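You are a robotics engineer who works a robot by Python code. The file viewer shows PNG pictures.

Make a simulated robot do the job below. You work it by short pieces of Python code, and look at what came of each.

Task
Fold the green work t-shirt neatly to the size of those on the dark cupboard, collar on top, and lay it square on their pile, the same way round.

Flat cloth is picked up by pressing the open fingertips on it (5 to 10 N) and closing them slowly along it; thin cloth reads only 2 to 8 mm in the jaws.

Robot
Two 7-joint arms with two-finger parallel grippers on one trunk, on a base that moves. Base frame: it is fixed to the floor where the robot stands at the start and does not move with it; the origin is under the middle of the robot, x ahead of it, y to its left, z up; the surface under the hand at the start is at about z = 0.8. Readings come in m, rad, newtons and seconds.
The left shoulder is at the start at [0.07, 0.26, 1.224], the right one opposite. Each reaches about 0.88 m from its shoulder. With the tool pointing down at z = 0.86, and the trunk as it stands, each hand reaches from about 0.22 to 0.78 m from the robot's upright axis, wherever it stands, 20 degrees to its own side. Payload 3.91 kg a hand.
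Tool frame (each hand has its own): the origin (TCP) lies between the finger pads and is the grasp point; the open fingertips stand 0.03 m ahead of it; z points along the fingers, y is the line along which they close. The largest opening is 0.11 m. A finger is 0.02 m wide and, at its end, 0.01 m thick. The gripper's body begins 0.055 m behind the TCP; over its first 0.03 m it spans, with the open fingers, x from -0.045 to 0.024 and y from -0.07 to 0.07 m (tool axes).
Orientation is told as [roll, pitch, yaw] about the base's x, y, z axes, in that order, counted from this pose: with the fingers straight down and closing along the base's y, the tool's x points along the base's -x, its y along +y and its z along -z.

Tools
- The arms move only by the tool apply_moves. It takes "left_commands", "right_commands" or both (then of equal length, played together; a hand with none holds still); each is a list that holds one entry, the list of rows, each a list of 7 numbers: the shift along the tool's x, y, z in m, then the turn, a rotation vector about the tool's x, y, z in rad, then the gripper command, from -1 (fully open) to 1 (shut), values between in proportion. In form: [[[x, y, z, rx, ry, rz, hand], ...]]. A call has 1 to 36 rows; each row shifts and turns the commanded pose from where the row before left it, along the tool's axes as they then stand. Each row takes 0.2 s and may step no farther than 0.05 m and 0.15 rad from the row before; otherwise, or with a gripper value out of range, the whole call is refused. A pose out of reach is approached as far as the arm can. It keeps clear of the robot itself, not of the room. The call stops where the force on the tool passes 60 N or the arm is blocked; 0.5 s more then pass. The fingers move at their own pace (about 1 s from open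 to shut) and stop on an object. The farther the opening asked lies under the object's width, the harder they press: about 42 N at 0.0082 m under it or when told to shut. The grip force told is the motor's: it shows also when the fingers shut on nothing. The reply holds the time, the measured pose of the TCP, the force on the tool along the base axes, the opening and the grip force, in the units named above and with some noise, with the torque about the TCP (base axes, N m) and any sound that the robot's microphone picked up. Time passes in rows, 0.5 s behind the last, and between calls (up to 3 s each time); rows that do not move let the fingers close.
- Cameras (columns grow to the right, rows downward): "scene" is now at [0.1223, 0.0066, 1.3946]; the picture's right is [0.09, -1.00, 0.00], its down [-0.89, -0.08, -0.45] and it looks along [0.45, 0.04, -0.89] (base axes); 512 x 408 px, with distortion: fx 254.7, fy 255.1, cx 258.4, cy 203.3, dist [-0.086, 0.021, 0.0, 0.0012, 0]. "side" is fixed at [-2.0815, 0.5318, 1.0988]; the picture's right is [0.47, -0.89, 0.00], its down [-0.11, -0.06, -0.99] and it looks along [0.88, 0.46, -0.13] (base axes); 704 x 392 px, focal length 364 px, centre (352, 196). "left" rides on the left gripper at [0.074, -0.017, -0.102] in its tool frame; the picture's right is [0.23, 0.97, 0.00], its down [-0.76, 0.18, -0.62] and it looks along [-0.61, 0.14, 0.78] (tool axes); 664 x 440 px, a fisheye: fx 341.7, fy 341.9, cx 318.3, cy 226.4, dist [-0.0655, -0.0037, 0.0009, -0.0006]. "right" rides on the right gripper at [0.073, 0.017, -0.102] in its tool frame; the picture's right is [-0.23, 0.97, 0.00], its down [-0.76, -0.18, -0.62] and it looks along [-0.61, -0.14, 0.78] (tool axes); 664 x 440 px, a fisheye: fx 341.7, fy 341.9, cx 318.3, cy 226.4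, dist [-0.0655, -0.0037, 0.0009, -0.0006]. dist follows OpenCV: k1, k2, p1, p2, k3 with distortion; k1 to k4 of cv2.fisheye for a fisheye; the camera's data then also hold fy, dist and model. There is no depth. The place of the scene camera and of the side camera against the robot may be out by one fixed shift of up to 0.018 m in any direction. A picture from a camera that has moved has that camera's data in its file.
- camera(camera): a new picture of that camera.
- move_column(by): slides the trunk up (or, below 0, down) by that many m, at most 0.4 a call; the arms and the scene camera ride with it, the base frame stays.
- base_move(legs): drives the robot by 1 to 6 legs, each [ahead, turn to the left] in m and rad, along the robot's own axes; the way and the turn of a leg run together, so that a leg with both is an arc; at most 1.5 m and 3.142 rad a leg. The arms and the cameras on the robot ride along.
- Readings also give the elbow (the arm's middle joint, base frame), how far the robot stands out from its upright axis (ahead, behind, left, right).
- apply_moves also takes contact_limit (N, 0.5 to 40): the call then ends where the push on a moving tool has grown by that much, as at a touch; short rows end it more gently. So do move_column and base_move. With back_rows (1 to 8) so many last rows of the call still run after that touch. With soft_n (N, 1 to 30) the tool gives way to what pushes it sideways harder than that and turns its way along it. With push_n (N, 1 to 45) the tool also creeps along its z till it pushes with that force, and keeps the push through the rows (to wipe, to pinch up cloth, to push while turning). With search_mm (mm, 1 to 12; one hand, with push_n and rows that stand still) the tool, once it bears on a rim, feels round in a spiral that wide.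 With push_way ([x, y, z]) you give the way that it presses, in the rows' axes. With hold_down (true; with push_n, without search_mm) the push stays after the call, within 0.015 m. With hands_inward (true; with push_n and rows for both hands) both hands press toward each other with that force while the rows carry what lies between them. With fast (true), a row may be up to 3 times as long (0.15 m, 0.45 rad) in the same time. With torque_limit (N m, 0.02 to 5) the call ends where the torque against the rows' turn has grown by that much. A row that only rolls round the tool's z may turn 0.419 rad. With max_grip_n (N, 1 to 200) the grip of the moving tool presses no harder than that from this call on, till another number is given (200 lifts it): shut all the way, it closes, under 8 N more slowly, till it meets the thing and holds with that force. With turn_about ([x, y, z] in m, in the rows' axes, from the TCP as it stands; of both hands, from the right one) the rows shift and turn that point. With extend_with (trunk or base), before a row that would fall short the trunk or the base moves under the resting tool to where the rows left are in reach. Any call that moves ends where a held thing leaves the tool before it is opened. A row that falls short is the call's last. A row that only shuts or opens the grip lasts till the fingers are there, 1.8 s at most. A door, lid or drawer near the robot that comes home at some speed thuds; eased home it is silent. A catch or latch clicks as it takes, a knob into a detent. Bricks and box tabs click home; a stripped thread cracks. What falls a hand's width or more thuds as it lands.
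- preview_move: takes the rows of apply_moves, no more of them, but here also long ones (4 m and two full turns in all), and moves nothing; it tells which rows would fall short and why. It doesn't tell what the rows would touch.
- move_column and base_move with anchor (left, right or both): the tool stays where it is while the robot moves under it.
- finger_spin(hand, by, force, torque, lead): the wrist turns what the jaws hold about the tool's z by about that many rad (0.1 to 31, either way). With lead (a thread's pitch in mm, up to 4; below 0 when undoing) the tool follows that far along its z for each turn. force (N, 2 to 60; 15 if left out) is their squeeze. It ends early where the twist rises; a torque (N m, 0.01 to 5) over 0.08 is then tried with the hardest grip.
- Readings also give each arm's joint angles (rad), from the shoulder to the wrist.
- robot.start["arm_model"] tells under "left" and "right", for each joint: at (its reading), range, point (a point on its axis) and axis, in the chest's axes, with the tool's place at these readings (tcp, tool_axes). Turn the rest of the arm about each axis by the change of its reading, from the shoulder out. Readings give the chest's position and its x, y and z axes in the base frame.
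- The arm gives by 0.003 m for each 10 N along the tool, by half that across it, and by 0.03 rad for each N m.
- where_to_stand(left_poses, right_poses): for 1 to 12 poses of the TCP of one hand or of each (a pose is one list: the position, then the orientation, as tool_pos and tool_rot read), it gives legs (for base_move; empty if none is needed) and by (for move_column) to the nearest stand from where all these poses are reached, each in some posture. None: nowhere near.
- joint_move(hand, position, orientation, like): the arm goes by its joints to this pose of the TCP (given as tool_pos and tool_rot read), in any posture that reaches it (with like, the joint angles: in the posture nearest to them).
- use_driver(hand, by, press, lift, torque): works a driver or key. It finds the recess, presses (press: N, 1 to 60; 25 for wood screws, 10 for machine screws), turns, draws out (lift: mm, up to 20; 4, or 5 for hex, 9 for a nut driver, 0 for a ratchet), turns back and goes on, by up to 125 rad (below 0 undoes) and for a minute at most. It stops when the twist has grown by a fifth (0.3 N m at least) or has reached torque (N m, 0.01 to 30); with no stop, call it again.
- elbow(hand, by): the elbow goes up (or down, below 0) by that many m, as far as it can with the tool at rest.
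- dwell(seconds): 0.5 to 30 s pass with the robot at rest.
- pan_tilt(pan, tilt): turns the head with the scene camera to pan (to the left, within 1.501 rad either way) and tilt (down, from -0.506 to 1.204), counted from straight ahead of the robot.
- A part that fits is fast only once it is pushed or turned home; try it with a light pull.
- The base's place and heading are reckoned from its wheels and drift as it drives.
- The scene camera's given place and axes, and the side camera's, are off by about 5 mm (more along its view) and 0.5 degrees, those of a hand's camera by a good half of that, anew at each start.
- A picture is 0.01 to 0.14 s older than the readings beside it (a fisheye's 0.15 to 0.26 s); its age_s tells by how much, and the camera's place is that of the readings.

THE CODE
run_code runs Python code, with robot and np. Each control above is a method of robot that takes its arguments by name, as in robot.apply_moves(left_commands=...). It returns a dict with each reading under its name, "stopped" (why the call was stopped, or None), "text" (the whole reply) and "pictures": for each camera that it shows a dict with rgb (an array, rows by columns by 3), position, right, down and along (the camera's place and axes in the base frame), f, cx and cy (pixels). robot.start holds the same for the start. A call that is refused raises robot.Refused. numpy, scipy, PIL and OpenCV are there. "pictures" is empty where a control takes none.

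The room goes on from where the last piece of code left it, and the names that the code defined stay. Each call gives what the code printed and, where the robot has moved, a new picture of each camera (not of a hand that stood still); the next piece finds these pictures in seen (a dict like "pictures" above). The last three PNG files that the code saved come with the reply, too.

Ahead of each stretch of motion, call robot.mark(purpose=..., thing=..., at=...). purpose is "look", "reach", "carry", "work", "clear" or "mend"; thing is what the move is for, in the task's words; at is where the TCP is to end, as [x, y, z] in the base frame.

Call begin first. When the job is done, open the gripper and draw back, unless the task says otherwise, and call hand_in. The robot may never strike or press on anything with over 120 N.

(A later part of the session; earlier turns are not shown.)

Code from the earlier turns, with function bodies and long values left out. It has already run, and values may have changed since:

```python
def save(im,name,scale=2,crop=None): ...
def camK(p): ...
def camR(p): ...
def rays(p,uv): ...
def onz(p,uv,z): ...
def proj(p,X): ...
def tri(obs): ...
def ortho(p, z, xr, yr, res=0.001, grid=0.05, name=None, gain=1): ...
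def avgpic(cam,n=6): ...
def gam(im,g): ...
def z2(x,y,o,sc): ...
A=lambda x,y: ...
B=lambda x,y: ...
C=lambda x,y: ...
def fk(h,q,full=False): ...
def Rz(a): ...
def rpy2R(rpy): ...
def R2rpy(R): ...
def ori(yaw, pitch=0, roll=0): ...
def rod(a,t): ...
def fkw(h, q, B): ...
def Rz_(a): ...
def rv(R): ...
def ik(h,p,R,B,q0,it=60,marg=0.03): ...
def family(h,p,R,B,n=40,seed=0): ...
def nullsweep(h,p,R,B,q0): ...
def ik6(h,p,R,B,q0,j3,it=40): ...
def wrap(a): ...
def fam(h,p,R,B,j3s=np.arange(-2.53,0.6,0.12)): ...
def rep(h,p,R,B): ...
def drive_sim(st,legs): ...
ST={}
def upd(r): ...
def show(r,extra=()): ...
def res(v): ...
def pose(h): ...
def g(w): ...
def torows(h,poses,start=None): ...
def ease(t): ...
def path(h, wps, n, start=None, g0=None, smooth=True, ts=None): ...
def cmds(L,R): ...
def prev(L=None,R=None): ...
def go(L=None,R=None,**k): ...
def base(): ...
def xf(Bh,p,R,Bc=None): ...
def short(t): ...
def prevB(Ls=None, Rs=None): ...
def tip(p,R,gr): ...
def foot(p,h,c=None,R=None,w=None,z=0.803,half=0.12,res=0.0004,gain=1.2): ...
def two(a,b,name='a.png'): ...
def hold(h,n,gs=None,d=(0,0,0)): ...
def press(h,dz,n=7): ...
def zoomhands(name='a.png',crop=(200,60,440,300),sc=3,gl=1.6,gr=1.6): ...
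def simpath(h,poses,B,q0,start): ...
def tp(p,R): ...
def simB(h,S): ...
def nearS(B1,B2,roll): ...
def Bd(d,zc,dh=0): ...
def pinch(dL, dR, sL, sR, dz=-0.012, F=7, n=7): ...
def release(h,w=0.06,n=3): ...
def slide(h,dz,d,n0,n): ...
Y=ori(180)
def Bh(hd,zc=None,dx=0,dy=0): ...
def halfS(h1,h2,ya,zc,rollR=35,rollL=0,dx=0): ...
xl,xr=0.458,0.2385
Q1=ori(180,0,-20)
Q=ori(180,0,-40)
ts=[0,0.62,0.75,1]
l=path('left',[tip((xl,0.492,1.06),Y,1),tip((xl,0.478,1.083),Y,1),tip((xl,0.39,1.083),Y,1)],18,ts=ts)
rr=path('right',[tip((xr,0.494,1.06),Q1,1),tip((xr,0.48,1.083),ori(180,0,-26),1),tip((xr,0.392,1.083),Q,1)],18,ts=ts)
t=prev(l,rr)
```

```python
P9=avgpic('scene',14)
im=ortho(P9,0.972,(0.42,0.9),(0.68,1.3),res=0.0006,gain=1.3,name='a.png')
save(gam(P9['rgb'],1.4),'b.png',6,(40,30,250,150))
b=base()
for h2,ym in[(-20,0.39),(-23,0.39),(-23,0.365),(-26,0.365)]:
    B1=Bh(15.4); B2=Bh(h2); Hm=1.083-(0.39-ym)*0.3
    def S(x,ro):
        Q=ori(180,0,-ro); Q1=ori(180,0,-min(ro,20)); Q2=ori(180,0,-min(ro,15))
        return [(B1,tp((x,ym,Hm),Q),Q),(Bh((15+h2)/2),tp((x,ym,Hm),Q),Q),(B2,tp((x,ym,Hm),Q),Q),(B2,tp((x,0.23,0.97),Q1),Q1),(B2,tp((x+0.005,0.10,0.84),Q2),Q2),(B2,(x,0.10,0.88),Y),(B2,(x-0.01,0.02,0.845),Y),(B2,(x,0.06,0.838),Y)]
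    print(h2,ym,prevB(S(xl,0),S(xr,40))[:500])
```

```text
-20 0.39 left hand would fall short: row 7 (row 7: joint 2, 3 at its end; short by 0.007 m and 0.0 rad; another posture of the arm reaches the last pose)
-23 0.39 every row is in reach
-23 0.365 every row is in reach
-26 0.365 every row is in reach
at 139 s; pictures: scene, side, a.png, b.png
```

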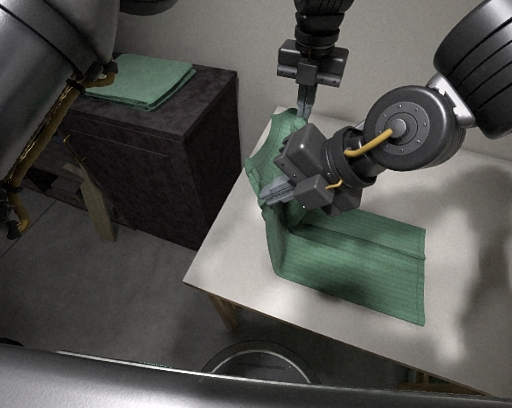

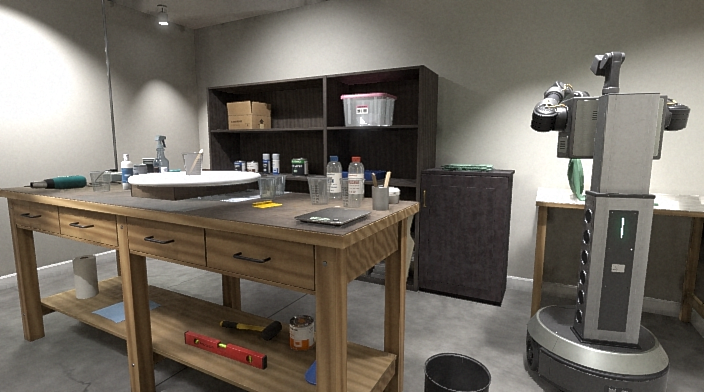

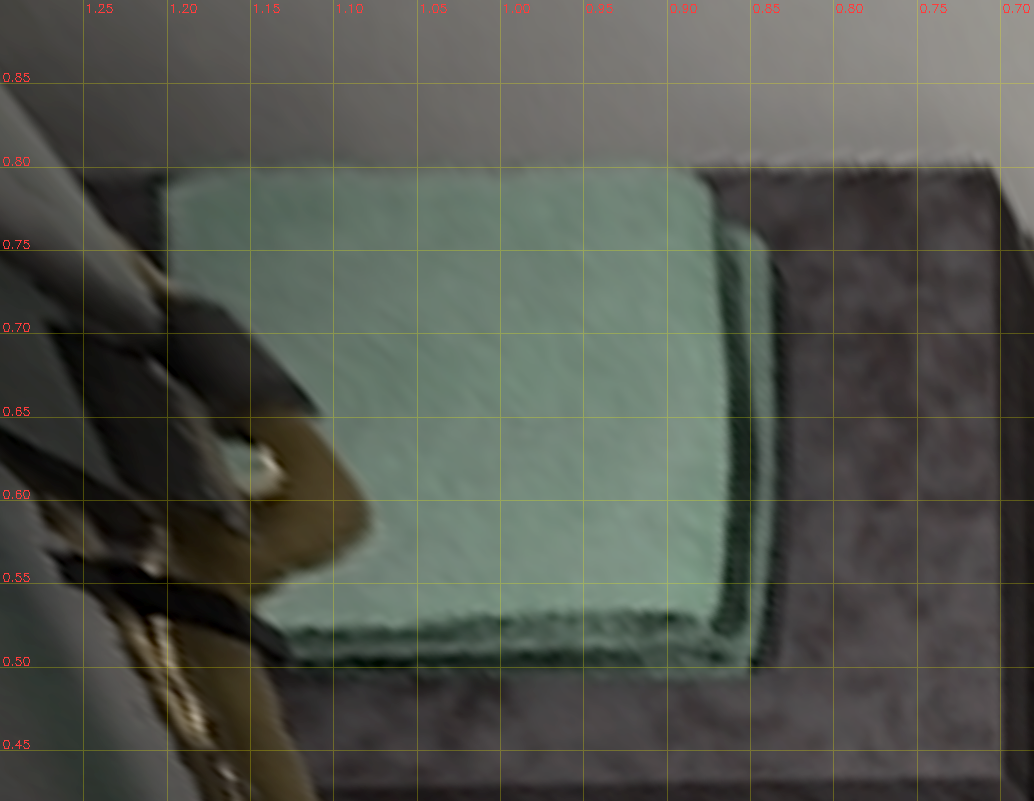

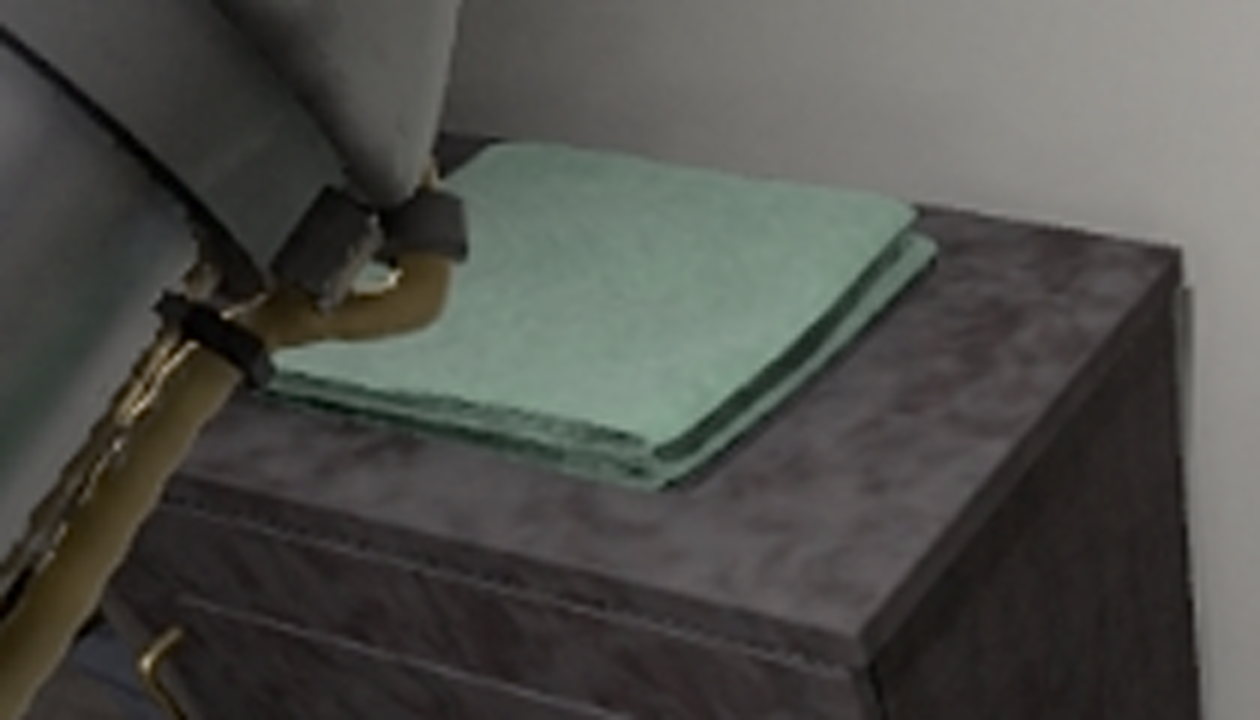

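```python
r=upd(robot.base_move(legs=[[0,np.radians(-23.5)-ST['robot x, y, heading'][2]]],anchor='both')); print(r['stopped'],ST['robot x, y, heading'],ST['left_tool_pos'],ST['right_tool_pos'],ST['left_gripper_width'],ST['right_gripper_width'])
ts=[0,0.2,0.58,1]; Q2=ori(180,0,-15)
l=path('left',[tip((xl+.001,0.32,1.072),Y,1),tip((xl+.002,0.21,0.982),ori(180,0,-5),1),tip((xl+.003,0.112,0.845),ori(180,0,-10),1)],20,ts=ts)
rr=path('right',[tip((xr+.001,0.322,1.072),ori(180,0,-32),1),tip((xr+.002,0.212,0.982),ori(180,0,-20),1),tip((xr+.003,0.114,0.845),Q2,1)],20,ts=ts)
t=prev(l,rr)
if 'every row' in t and not r['stopped']:
    r=go(l,rr)
    ortho(avgpic('scene',4),0.822,(0.1,0.6),(-0.15,0.55),res=0.0007,name='b.png',gain=1.4)
    two(foot(avgpic('left',6),'left',z=0.808,half=0.2,res=0.0007,gain=1.5),foot(avgpic('right',4),'right',z=0.808,half=0.2,res=0.0007),'c.png')
```

```text
None [-0.1186, 0.2758, -0.421] [0.4602, 0.3841, 1.1128] [0.2394, 0.3687, 1.1051] 0.0022 0.0033
left_commands 20 max step 0.026 0.014
right_commands 20 max step 0.024 0.035
PREVIEW: every row is in reach
left_commands 20 max step 0.026 0.014
right_commands 20 max step 0.024 0.035
time_s: 150.7
left_tool_pos: [0.4621, 0.1071, 0.8747]
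left_tool_rot: [-0.175, 0.002, -3.14]
left_wrist_force: [-0.7, 0.0, 0.1]
left_gripper_width: 0.0022
left_finger_force: 41.9
left_joint angles: [1.658, -0.147, -2.3, 0.997, -1.15, 0.463, 0.023]
left_elbow: [0.361, 0.261, 1.237]
right_tool_pos: [0.2415, 0.1062, 0.8737]
right_tool_rot: [-0.26, 0.0, -3.138]
right_wrist_force: [0.2, -0.7, 0.3]
right_gripper_width: 0.0033
right_finger_force: 41.6
right_joint angles: [1.515, 0.169, -1.859, 1.923, -1.056, -0.084, -0.283]
right_elbow: [0.171, -0.176, 1.196]
left joints allow a turn about the tool's z of: [3.142, -3.142]
right joints allow a turn about the tool's z of: [3.316, -2.793]
robot x, y, heading: [-0.1186, 0.2758, -0.419]
stands out: [0.69, 0.28, 0.32, 0.36]
chest position: [-0.1159, 0.2752, 1.2254]
stops so far: 2
at 151 s; pictures: scene, right, left, side, b.png, c.png
```

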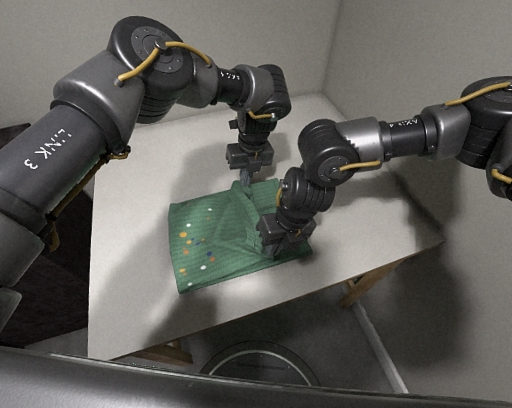

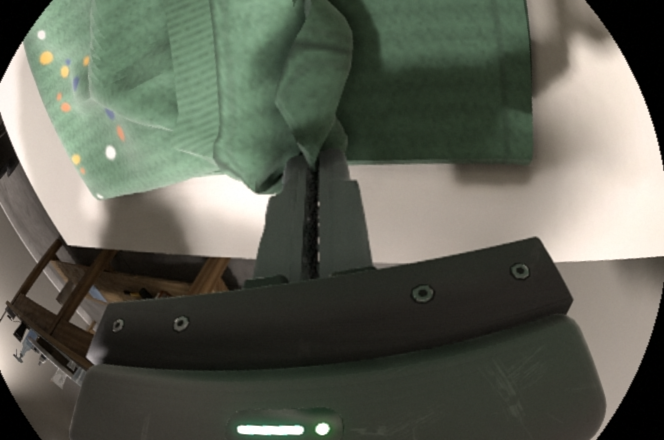

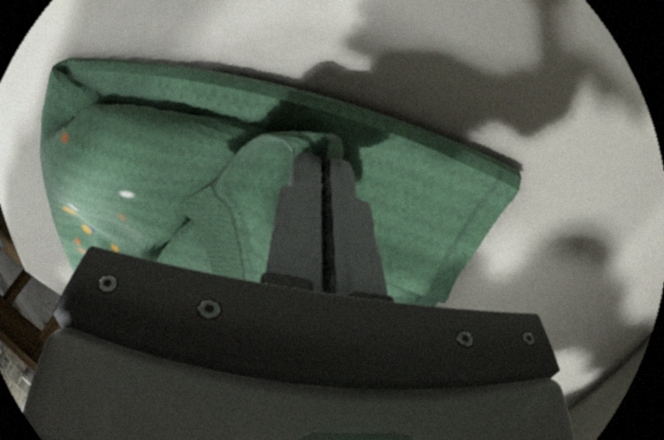

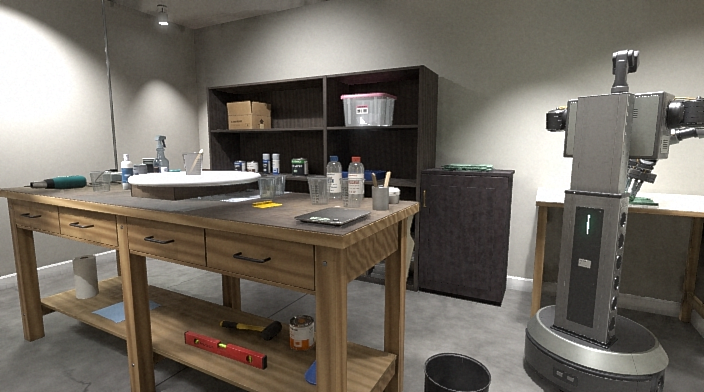

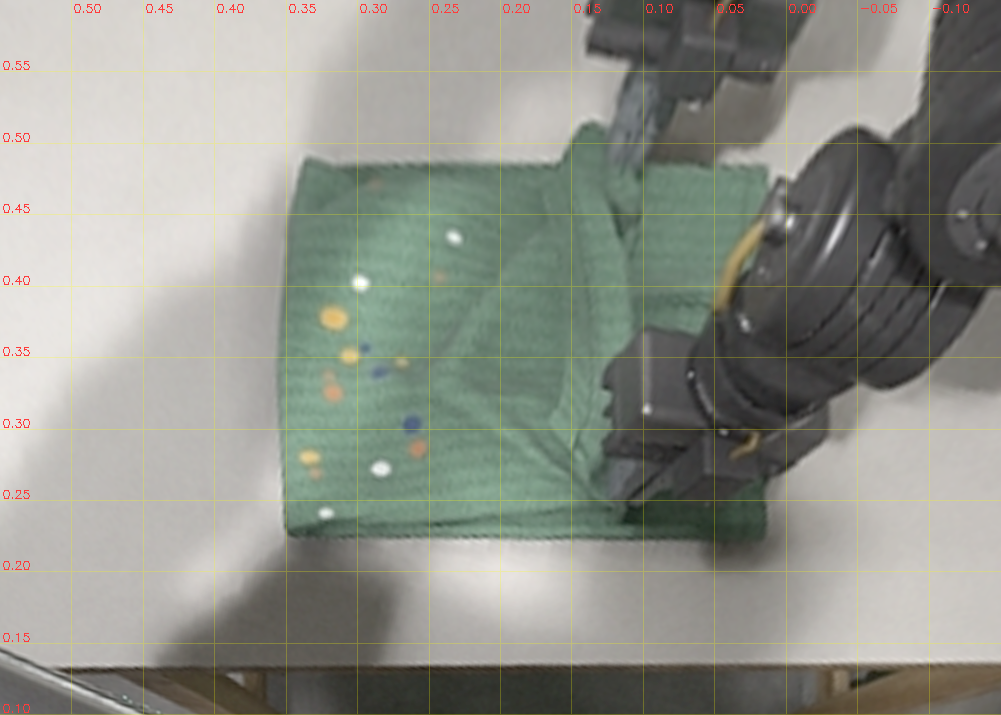

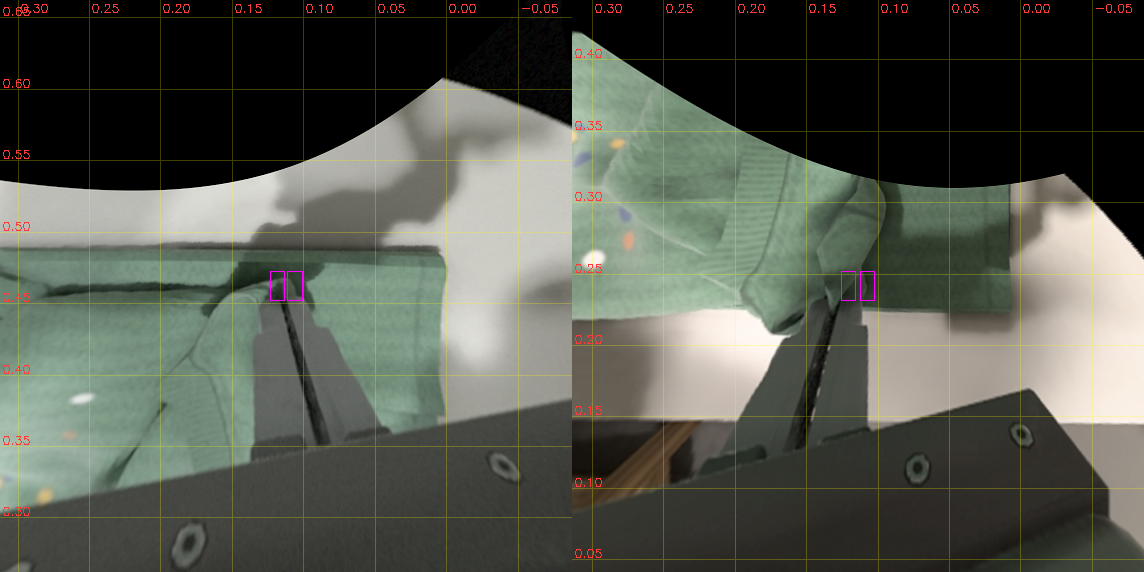

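```python
save(gam(avgpic('scene',10)['rgb'],1.3),'a.png',7,(155,160,330,305))
save(gam(avgpic('left',10)['rgb'],1.6),'b.png',2.6,(20,30,560,330))
save(gam(avgpic('right',6)['rgb'],1.3),'c.png',2.6,(10,0,560,260))
```

```text
at 151 s; pictures: a.png, b.png, c.png
```

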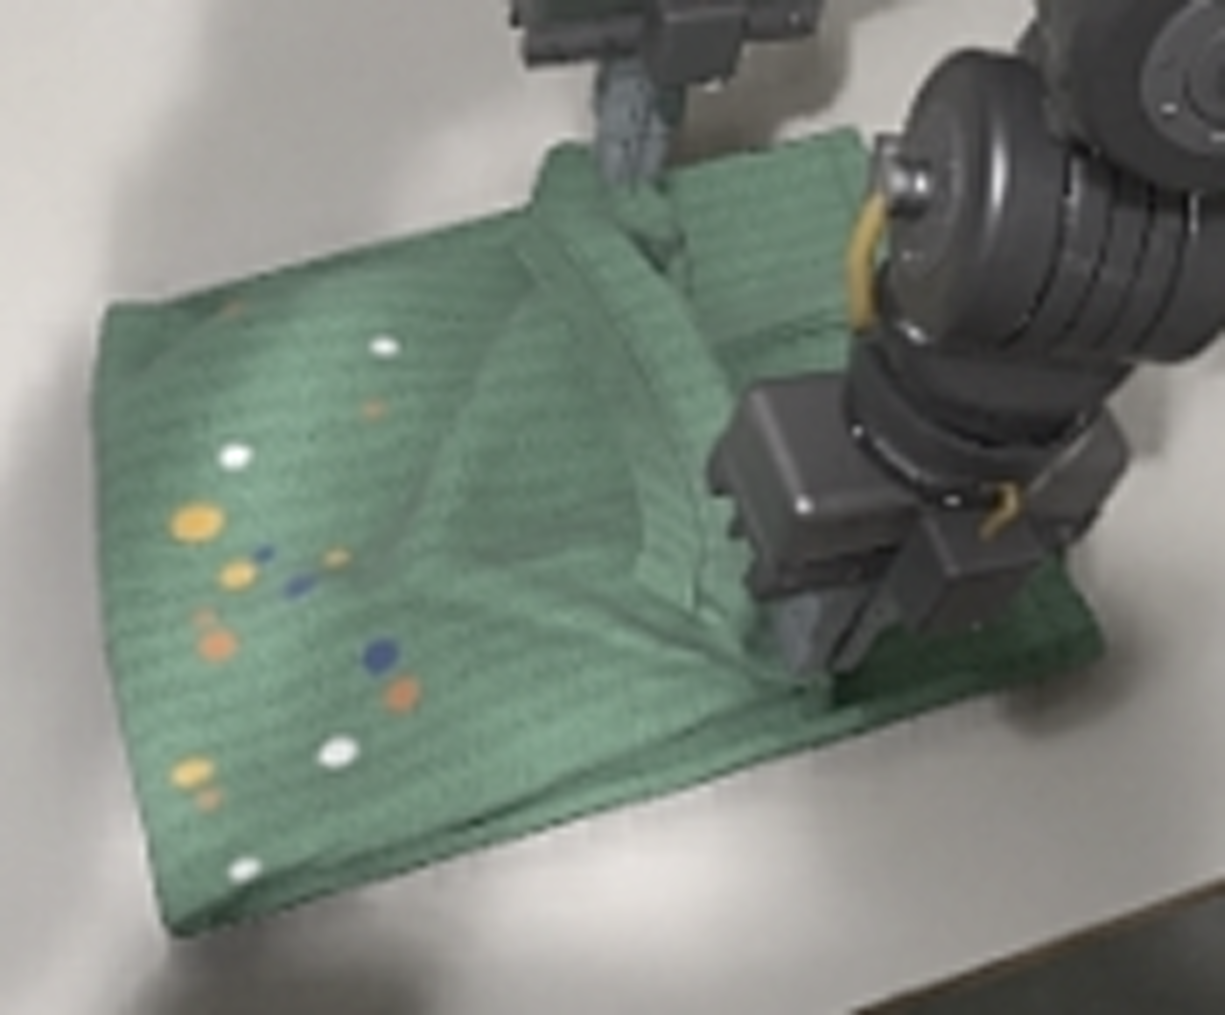

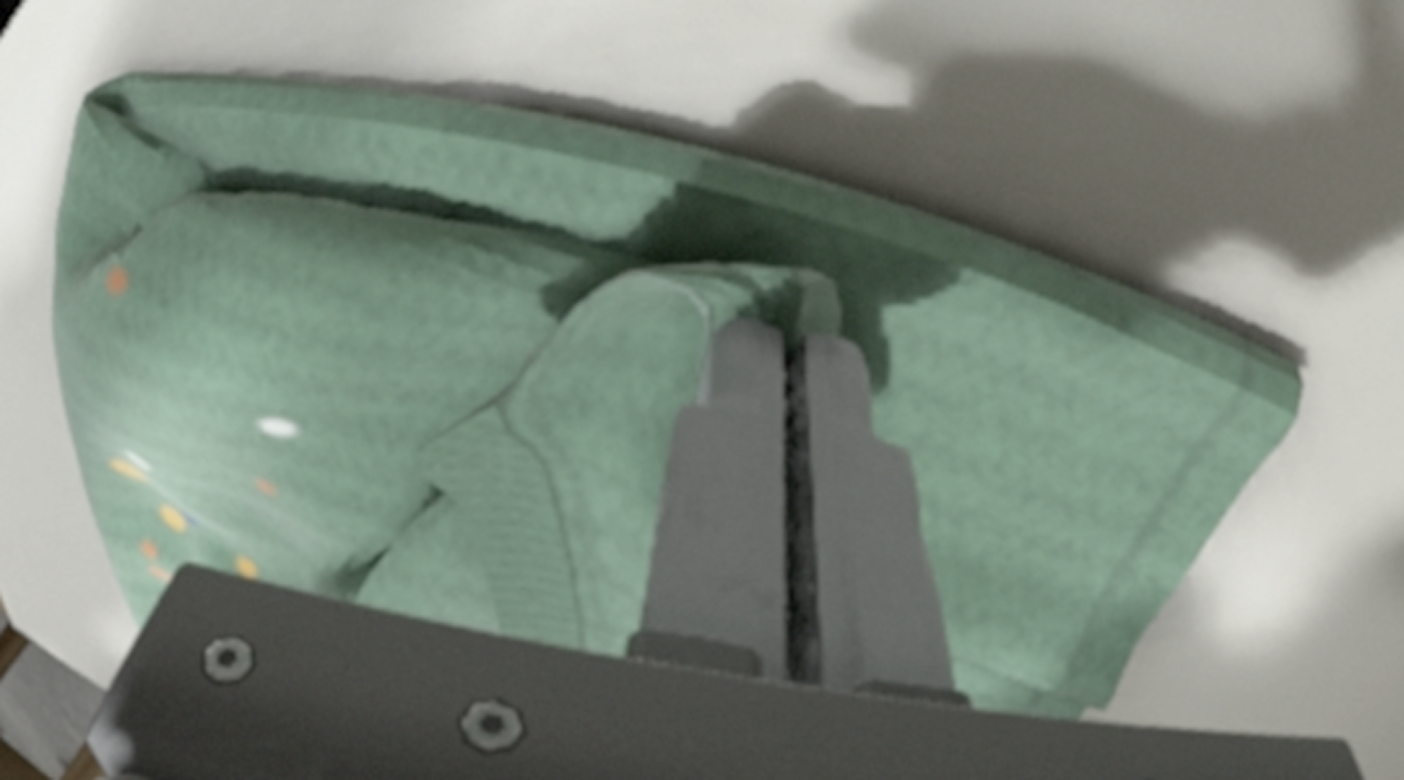

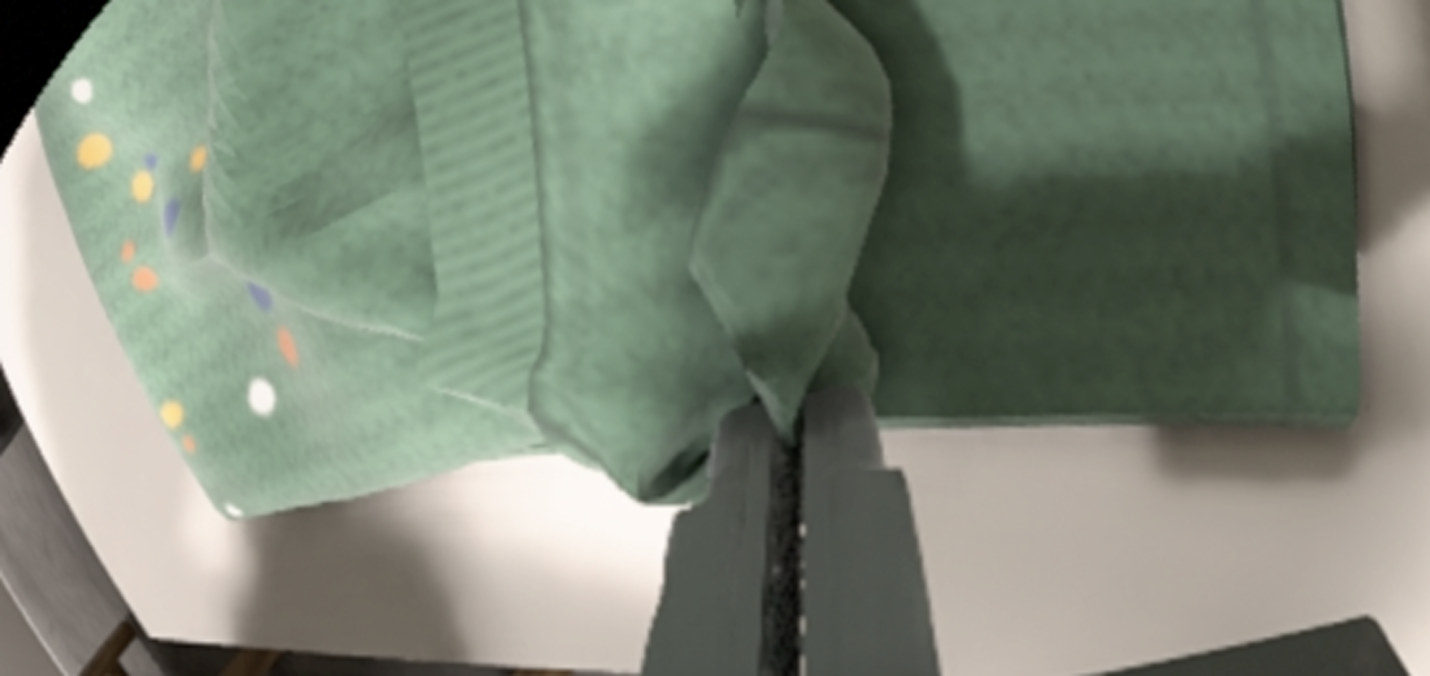

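```python
Ps=avgpic('scene',2); Lp_=avgpic('left',2); Rp_=avgpic('right',2)
def cal(p):
    q=dict(p); q['position']=np.array(p['position'])+[0,-0.003,-0.011]; return q
Ps=cal(Ps)
A=lambda x,y:z2(x,y,(155,160),7); B=lambda x,y:z2(x,y,(20,30),2.6); C=lambda x,y:z2(x,y,(10,0),2.6)
for nm,obs in dict(white_far=[(Ps,A(384,346)),(Lp_,B(277,427))],or_far=[(Ps,A(374,409)),(Lp_,B(265,486))],or_edge=[(Ps,A(232,310)),(Lp_,B(117,280))],
   yel_big=[(Ps,A(197,522)),(Rp_,C(94,150))],white_mid=[(Ps,A(235,456)),(Rp_,C(82,91))],yel_c=[(Ps,A(336,557)),(Rp_,C(198,158)),(Lp_,B(247,568))],blue=[(Ps,A(380,656)),(Rp_,C(259,295))],white_near=[(Ps,A(338,752)),(Rp_,C(261,396))],
   yel_near=[(Ps,A(191,772)),(Rp_,C(171,413))],collar_tipN=[(Ps,A(640,577)),(Rp_,C(430,385))],collar_tipF=[(Ps,A(515,240)),(Lp_,B(422,445))],foldF=[(Ps,A(108,305)),(Lp_,B(88,98))],hemF=[(Ps,A(856,128)),(Lp_,B(1302,375))]).items():
    X,e=tri(obs); print(nm,np.round(X,3),e)
```

```text
white_far [0.412 0.228 0.84 ] [array([0.4, 0.1]), array([-1.3, -0.6])]
or_far [0.388 0.238 0.837] [array([0.2, 0.1]), array([-0.7, -0.4])]
or_edge [0.444 0.281 0.844] [array([0.2, 0.1]), array([-0.6, -0.3])]
yel_big [0.367 0.311 0.827] [array([0.1, 0.3]), array([-0.6, -0.4])]
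white_mid [0.384 0.292 0.837] [array([0.1, 0.3]), array([-0.6, -0.4])]
yel_c [0.338 0.264 0.824] [array([0.7, 0.1]), array([-2.3,  2.1]), array([ 0.3, -1.9])]
blue [0.295 0.257 0.824] [array([0.4, 0.5]), array([-1.6, -0.8])]
white_near [0.266 0.279 0.822] [array([0.3, 0.3]), array([-1.1, -0.5])]
yel_near [0.272 0.327 0.827] [array([0.3, 0.3]), array([-0.9, -0.4])]
collar_tipN [0.275 0.167 0.867] [array([0.5, 0.4]), array([-2.7, -1.2])]
collar_tipF [0.434 0.173 0.857] [array([-0.8, -0.1]), array([3.9, 1.9])]
foldF [0.484 0.332 0.816] [array([0.4, 0.4]), array([-1.3, -0.7])]
hemF [0.485 0.007 0.81 ] [array([ 0.5, -0.4]), array([-2.8, -1.1])]
at 151 s; pictures: none, as the robot has not moved
```

```python
l=path('left',[tip((0.476,0.102,0.834),ori(180,0,-10),1)],5); rr=path('right',[tip((0.236,0.106,0.834),Q2,1)],5)
t=prev(l,rr)
if 'every row' in t:
    r=go(l,rr)
    save(gam(avgpic('scene',10)['rgb'],1.3),'a.png',7,(155,160,330,305))
    save(gam(avgpic('left',10)['rgb'],1.6),'b.png',2.6,(20,30,560,330))
```

```text
left_commands 5 max step 0.005 0.001
right_commands 5 max step 0.004 0.001
PREVIEW: every row is in reach
left_commands 5 max step 0.005 0.001
right_commands 5 max step 0.004 0.001
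time_s: 152.0
left_tool_pos: [0.4745, 0.0966, 0.8632]
left_tool_rot: [-0.175, 0.0, -3.138]
left_wrist_force: [-2.0, 0.1, 0.0]
left_gripper_width: 0.0022
left_finger_force: 41.6
left_joint angles: [1.59, -0.206, -2.311, 0.787, -1.206, 0.503, -0.106]
left_elbow: [0.347, 0.243, 1.209]
right_tool_pos: [0.2359, 0.098, 0.8631]
right_tool_rot: [-0.262, 0.002, -3.14]
right_wrist_force: [2.0, -0.5, 0.4]
right_gripper_width: 0.0033
right_finger_force: 41.4
right_joint angles: [1.499, 0.192, -1.871, 1.936, -1.047, -0.105, -0.3]
right_elbow: [0.166, -0.184, 1.187]
left joints allow a turn about the tool's z of: [3.142, -3.316]
right joints allow a turn about the tool's z of: [3.316, -2.793]
robot x, y, heading: [-0.1186, 0.2758, -0.419]
stands out: [0.71, 0.28, 0.33, 0.37]
chest position: [-0.1162, 0.2747, 1.2233]
stops so far: 2
at 153 s; pictures: scene, right, left, side, a.png, b.png
```

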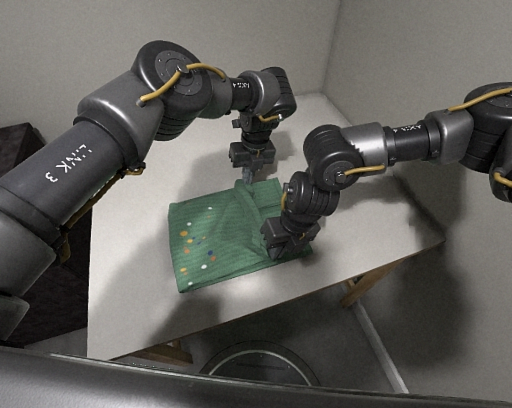

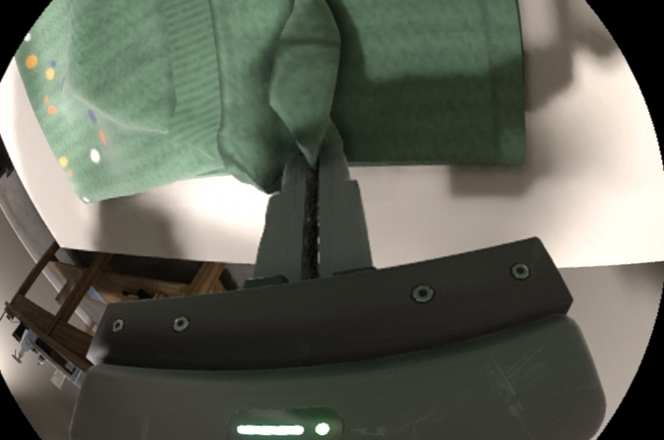

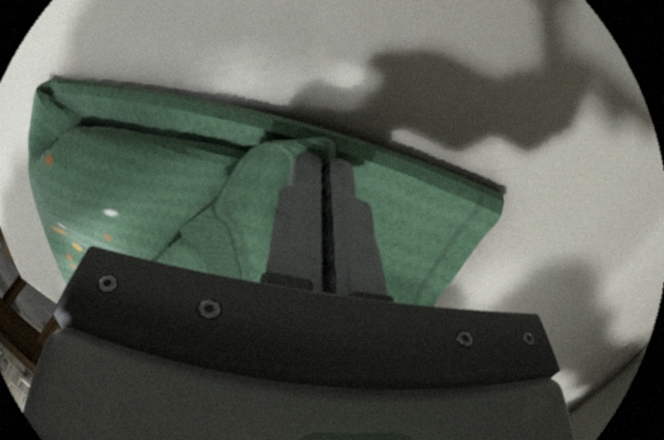

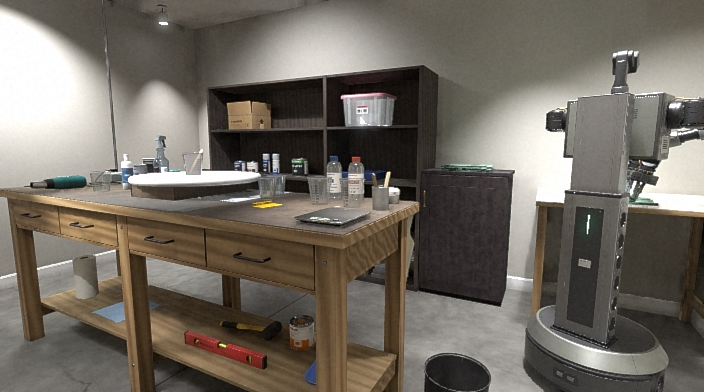

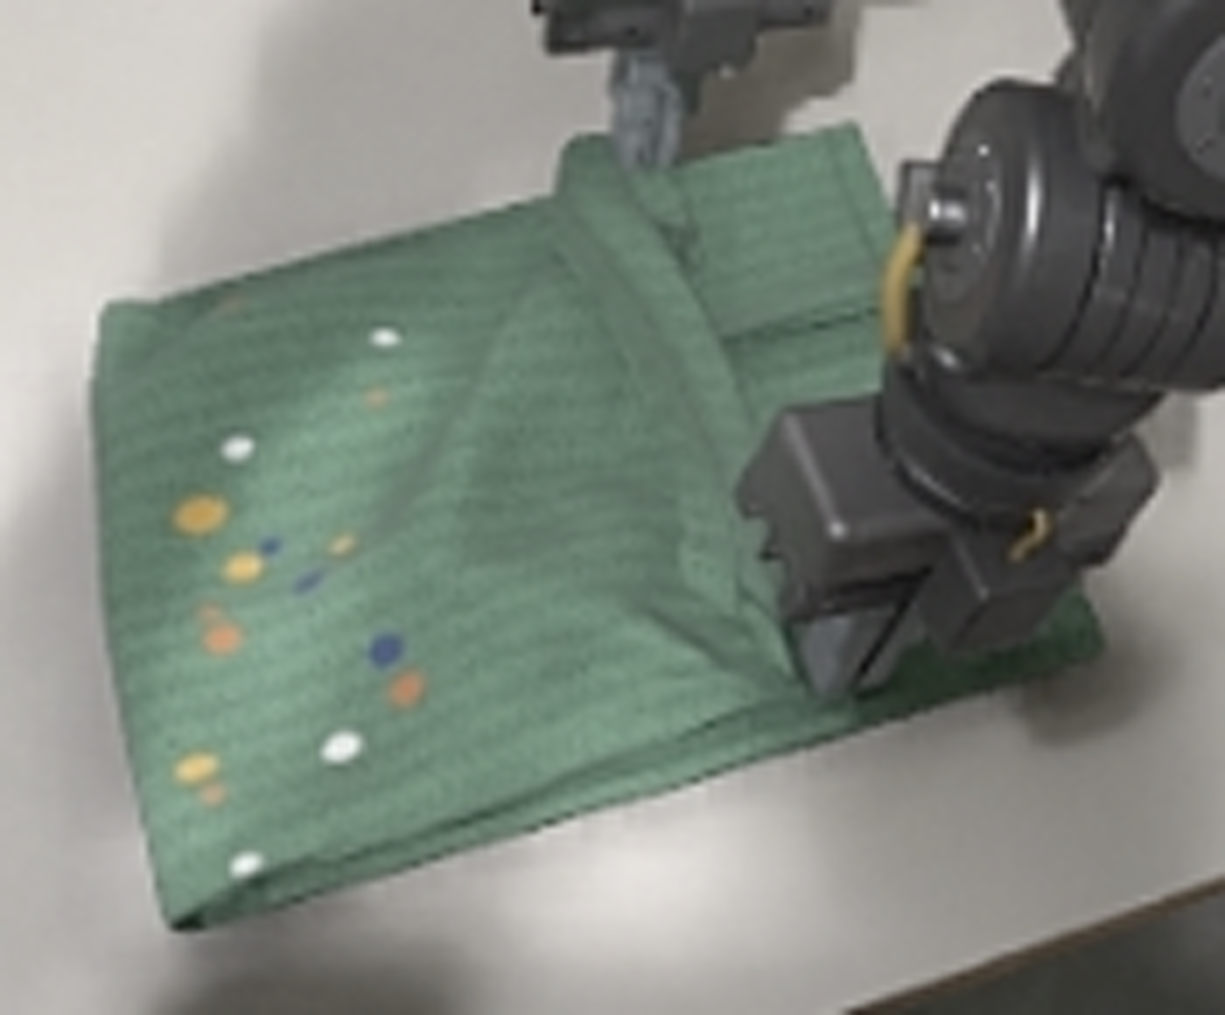

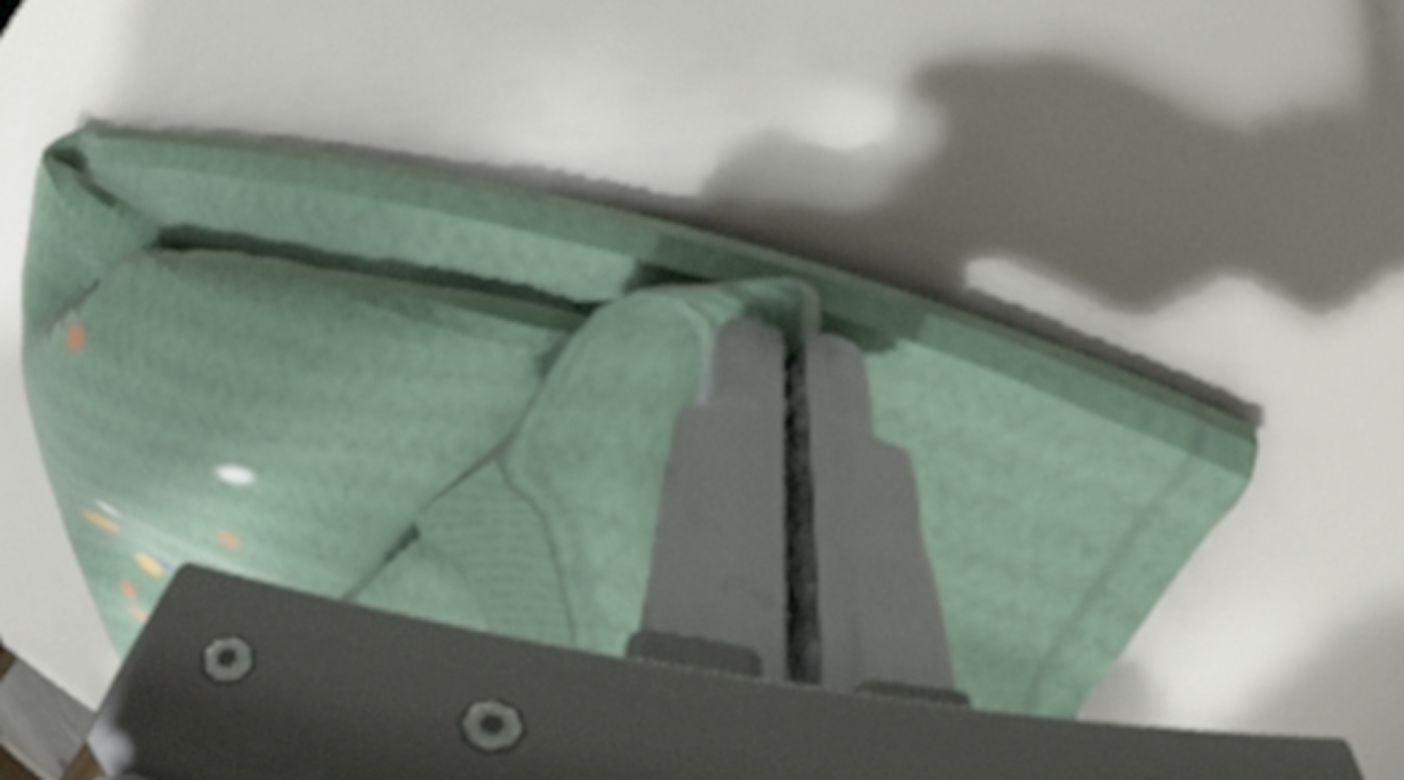

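```python
robot.mark(purpose='clear',thing='the green t-shirt (collar end)',at=[0.46,0.12,0.95])
def rel2(h,w,dy,dx=0):
    p,R=pose(h); return [(p+[dx,dy*min(1,(k+0.3)/3),0.004*min(1,k/2)],R,g(0.003+(w-0.003)*min(1,(k+1)/3))) for k in range(4)]
l=rel2('left',0.04,-0.016,-0.003); rr=rel2('right',0.04,-0.016,0.002)
l+=path('left',[tip((0.47,0.08,0.885),ori(180,0,-5),g(0.05)),tip((0.465,0.12,0.935),Y,g(0.06))],8,start=l[-1][:2],g0=g(0.04))
rr+=path('right',[tip((0.237,0.08,0.885),ori(180,0,-8),g(0.05)),tip((0.235,0.04,0.935),Y,g(0.06))],8,start=rr[-1][:2],g0=g(0.04))
t=prev(l,rr)
if 'every row' in t:
    r=go(l,rr)
    Ps=avgpic('scene',10); Lp_=avgpic('left',10); Rp_=avgpic('right',6)
    save(gam(Ps['rgb'],1.3),'a.png',7,(155,160,330,305))
    save(gam(Lp_['rgb'],1.6),'b.png',2.6,(20,30,560,330))
    save(gam(Rp_['rgb'],1.3),'c.png',2.6,(10,0,560,260))
```

```text
left_commands 12 max step 0.017 0.03
right_commands 12 max step 0.016 0.041
PREVIEW: every row is in reach
left_commands 12 max step 0.017 0.03
right_commands 12 max step 0.016 0.041
time_s: 155.9
left_tool_pos: [0.4663, 0.1195, 0.9657]
left_tool_rot: [0.0, -0.003, 3.14]
left_wrist_force: [-0.3, -0.2, 0.0]
left_gripper_width: 0.0599
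left_finger_force: 0.3
left_joint angles: [1.796, 0.103, -2.016, 1.3, -1.22, 0.33, 0.054]
left_elbow: [0.399, 0.342, 1.295]
right_tool_pos: [0.2348, 0.0398, 0.9651]
right_tool_rot: [-0.002, 0.0, 3.136]
right_wrist_force: [0.6, -0.4, -0.4]
right_gripper_width: 0.0588
right_finger_force: 0.0
right_joint angles: [1.834, 0.162, -1.892, 2.066, -1.206, 0.101, -0.106]
right_elbow: [0.164, -0.17, 1.312]
left joints allow a turn about the tool's z of: [3.316, -2.967]
right joints allow a turn about the tool's z of: [3.142, -2.967]
robot x, y, heading: [-0.1186, 0.2758, -0.419]
stands out: [0.68, 0.28, 0.35, 0.37]
chest position: [-0.1157, 0.2748, 1.2228]
stops so far: 2
at 156 s; pictures: scene, right, left, side, a.png, b.png, c.png
```

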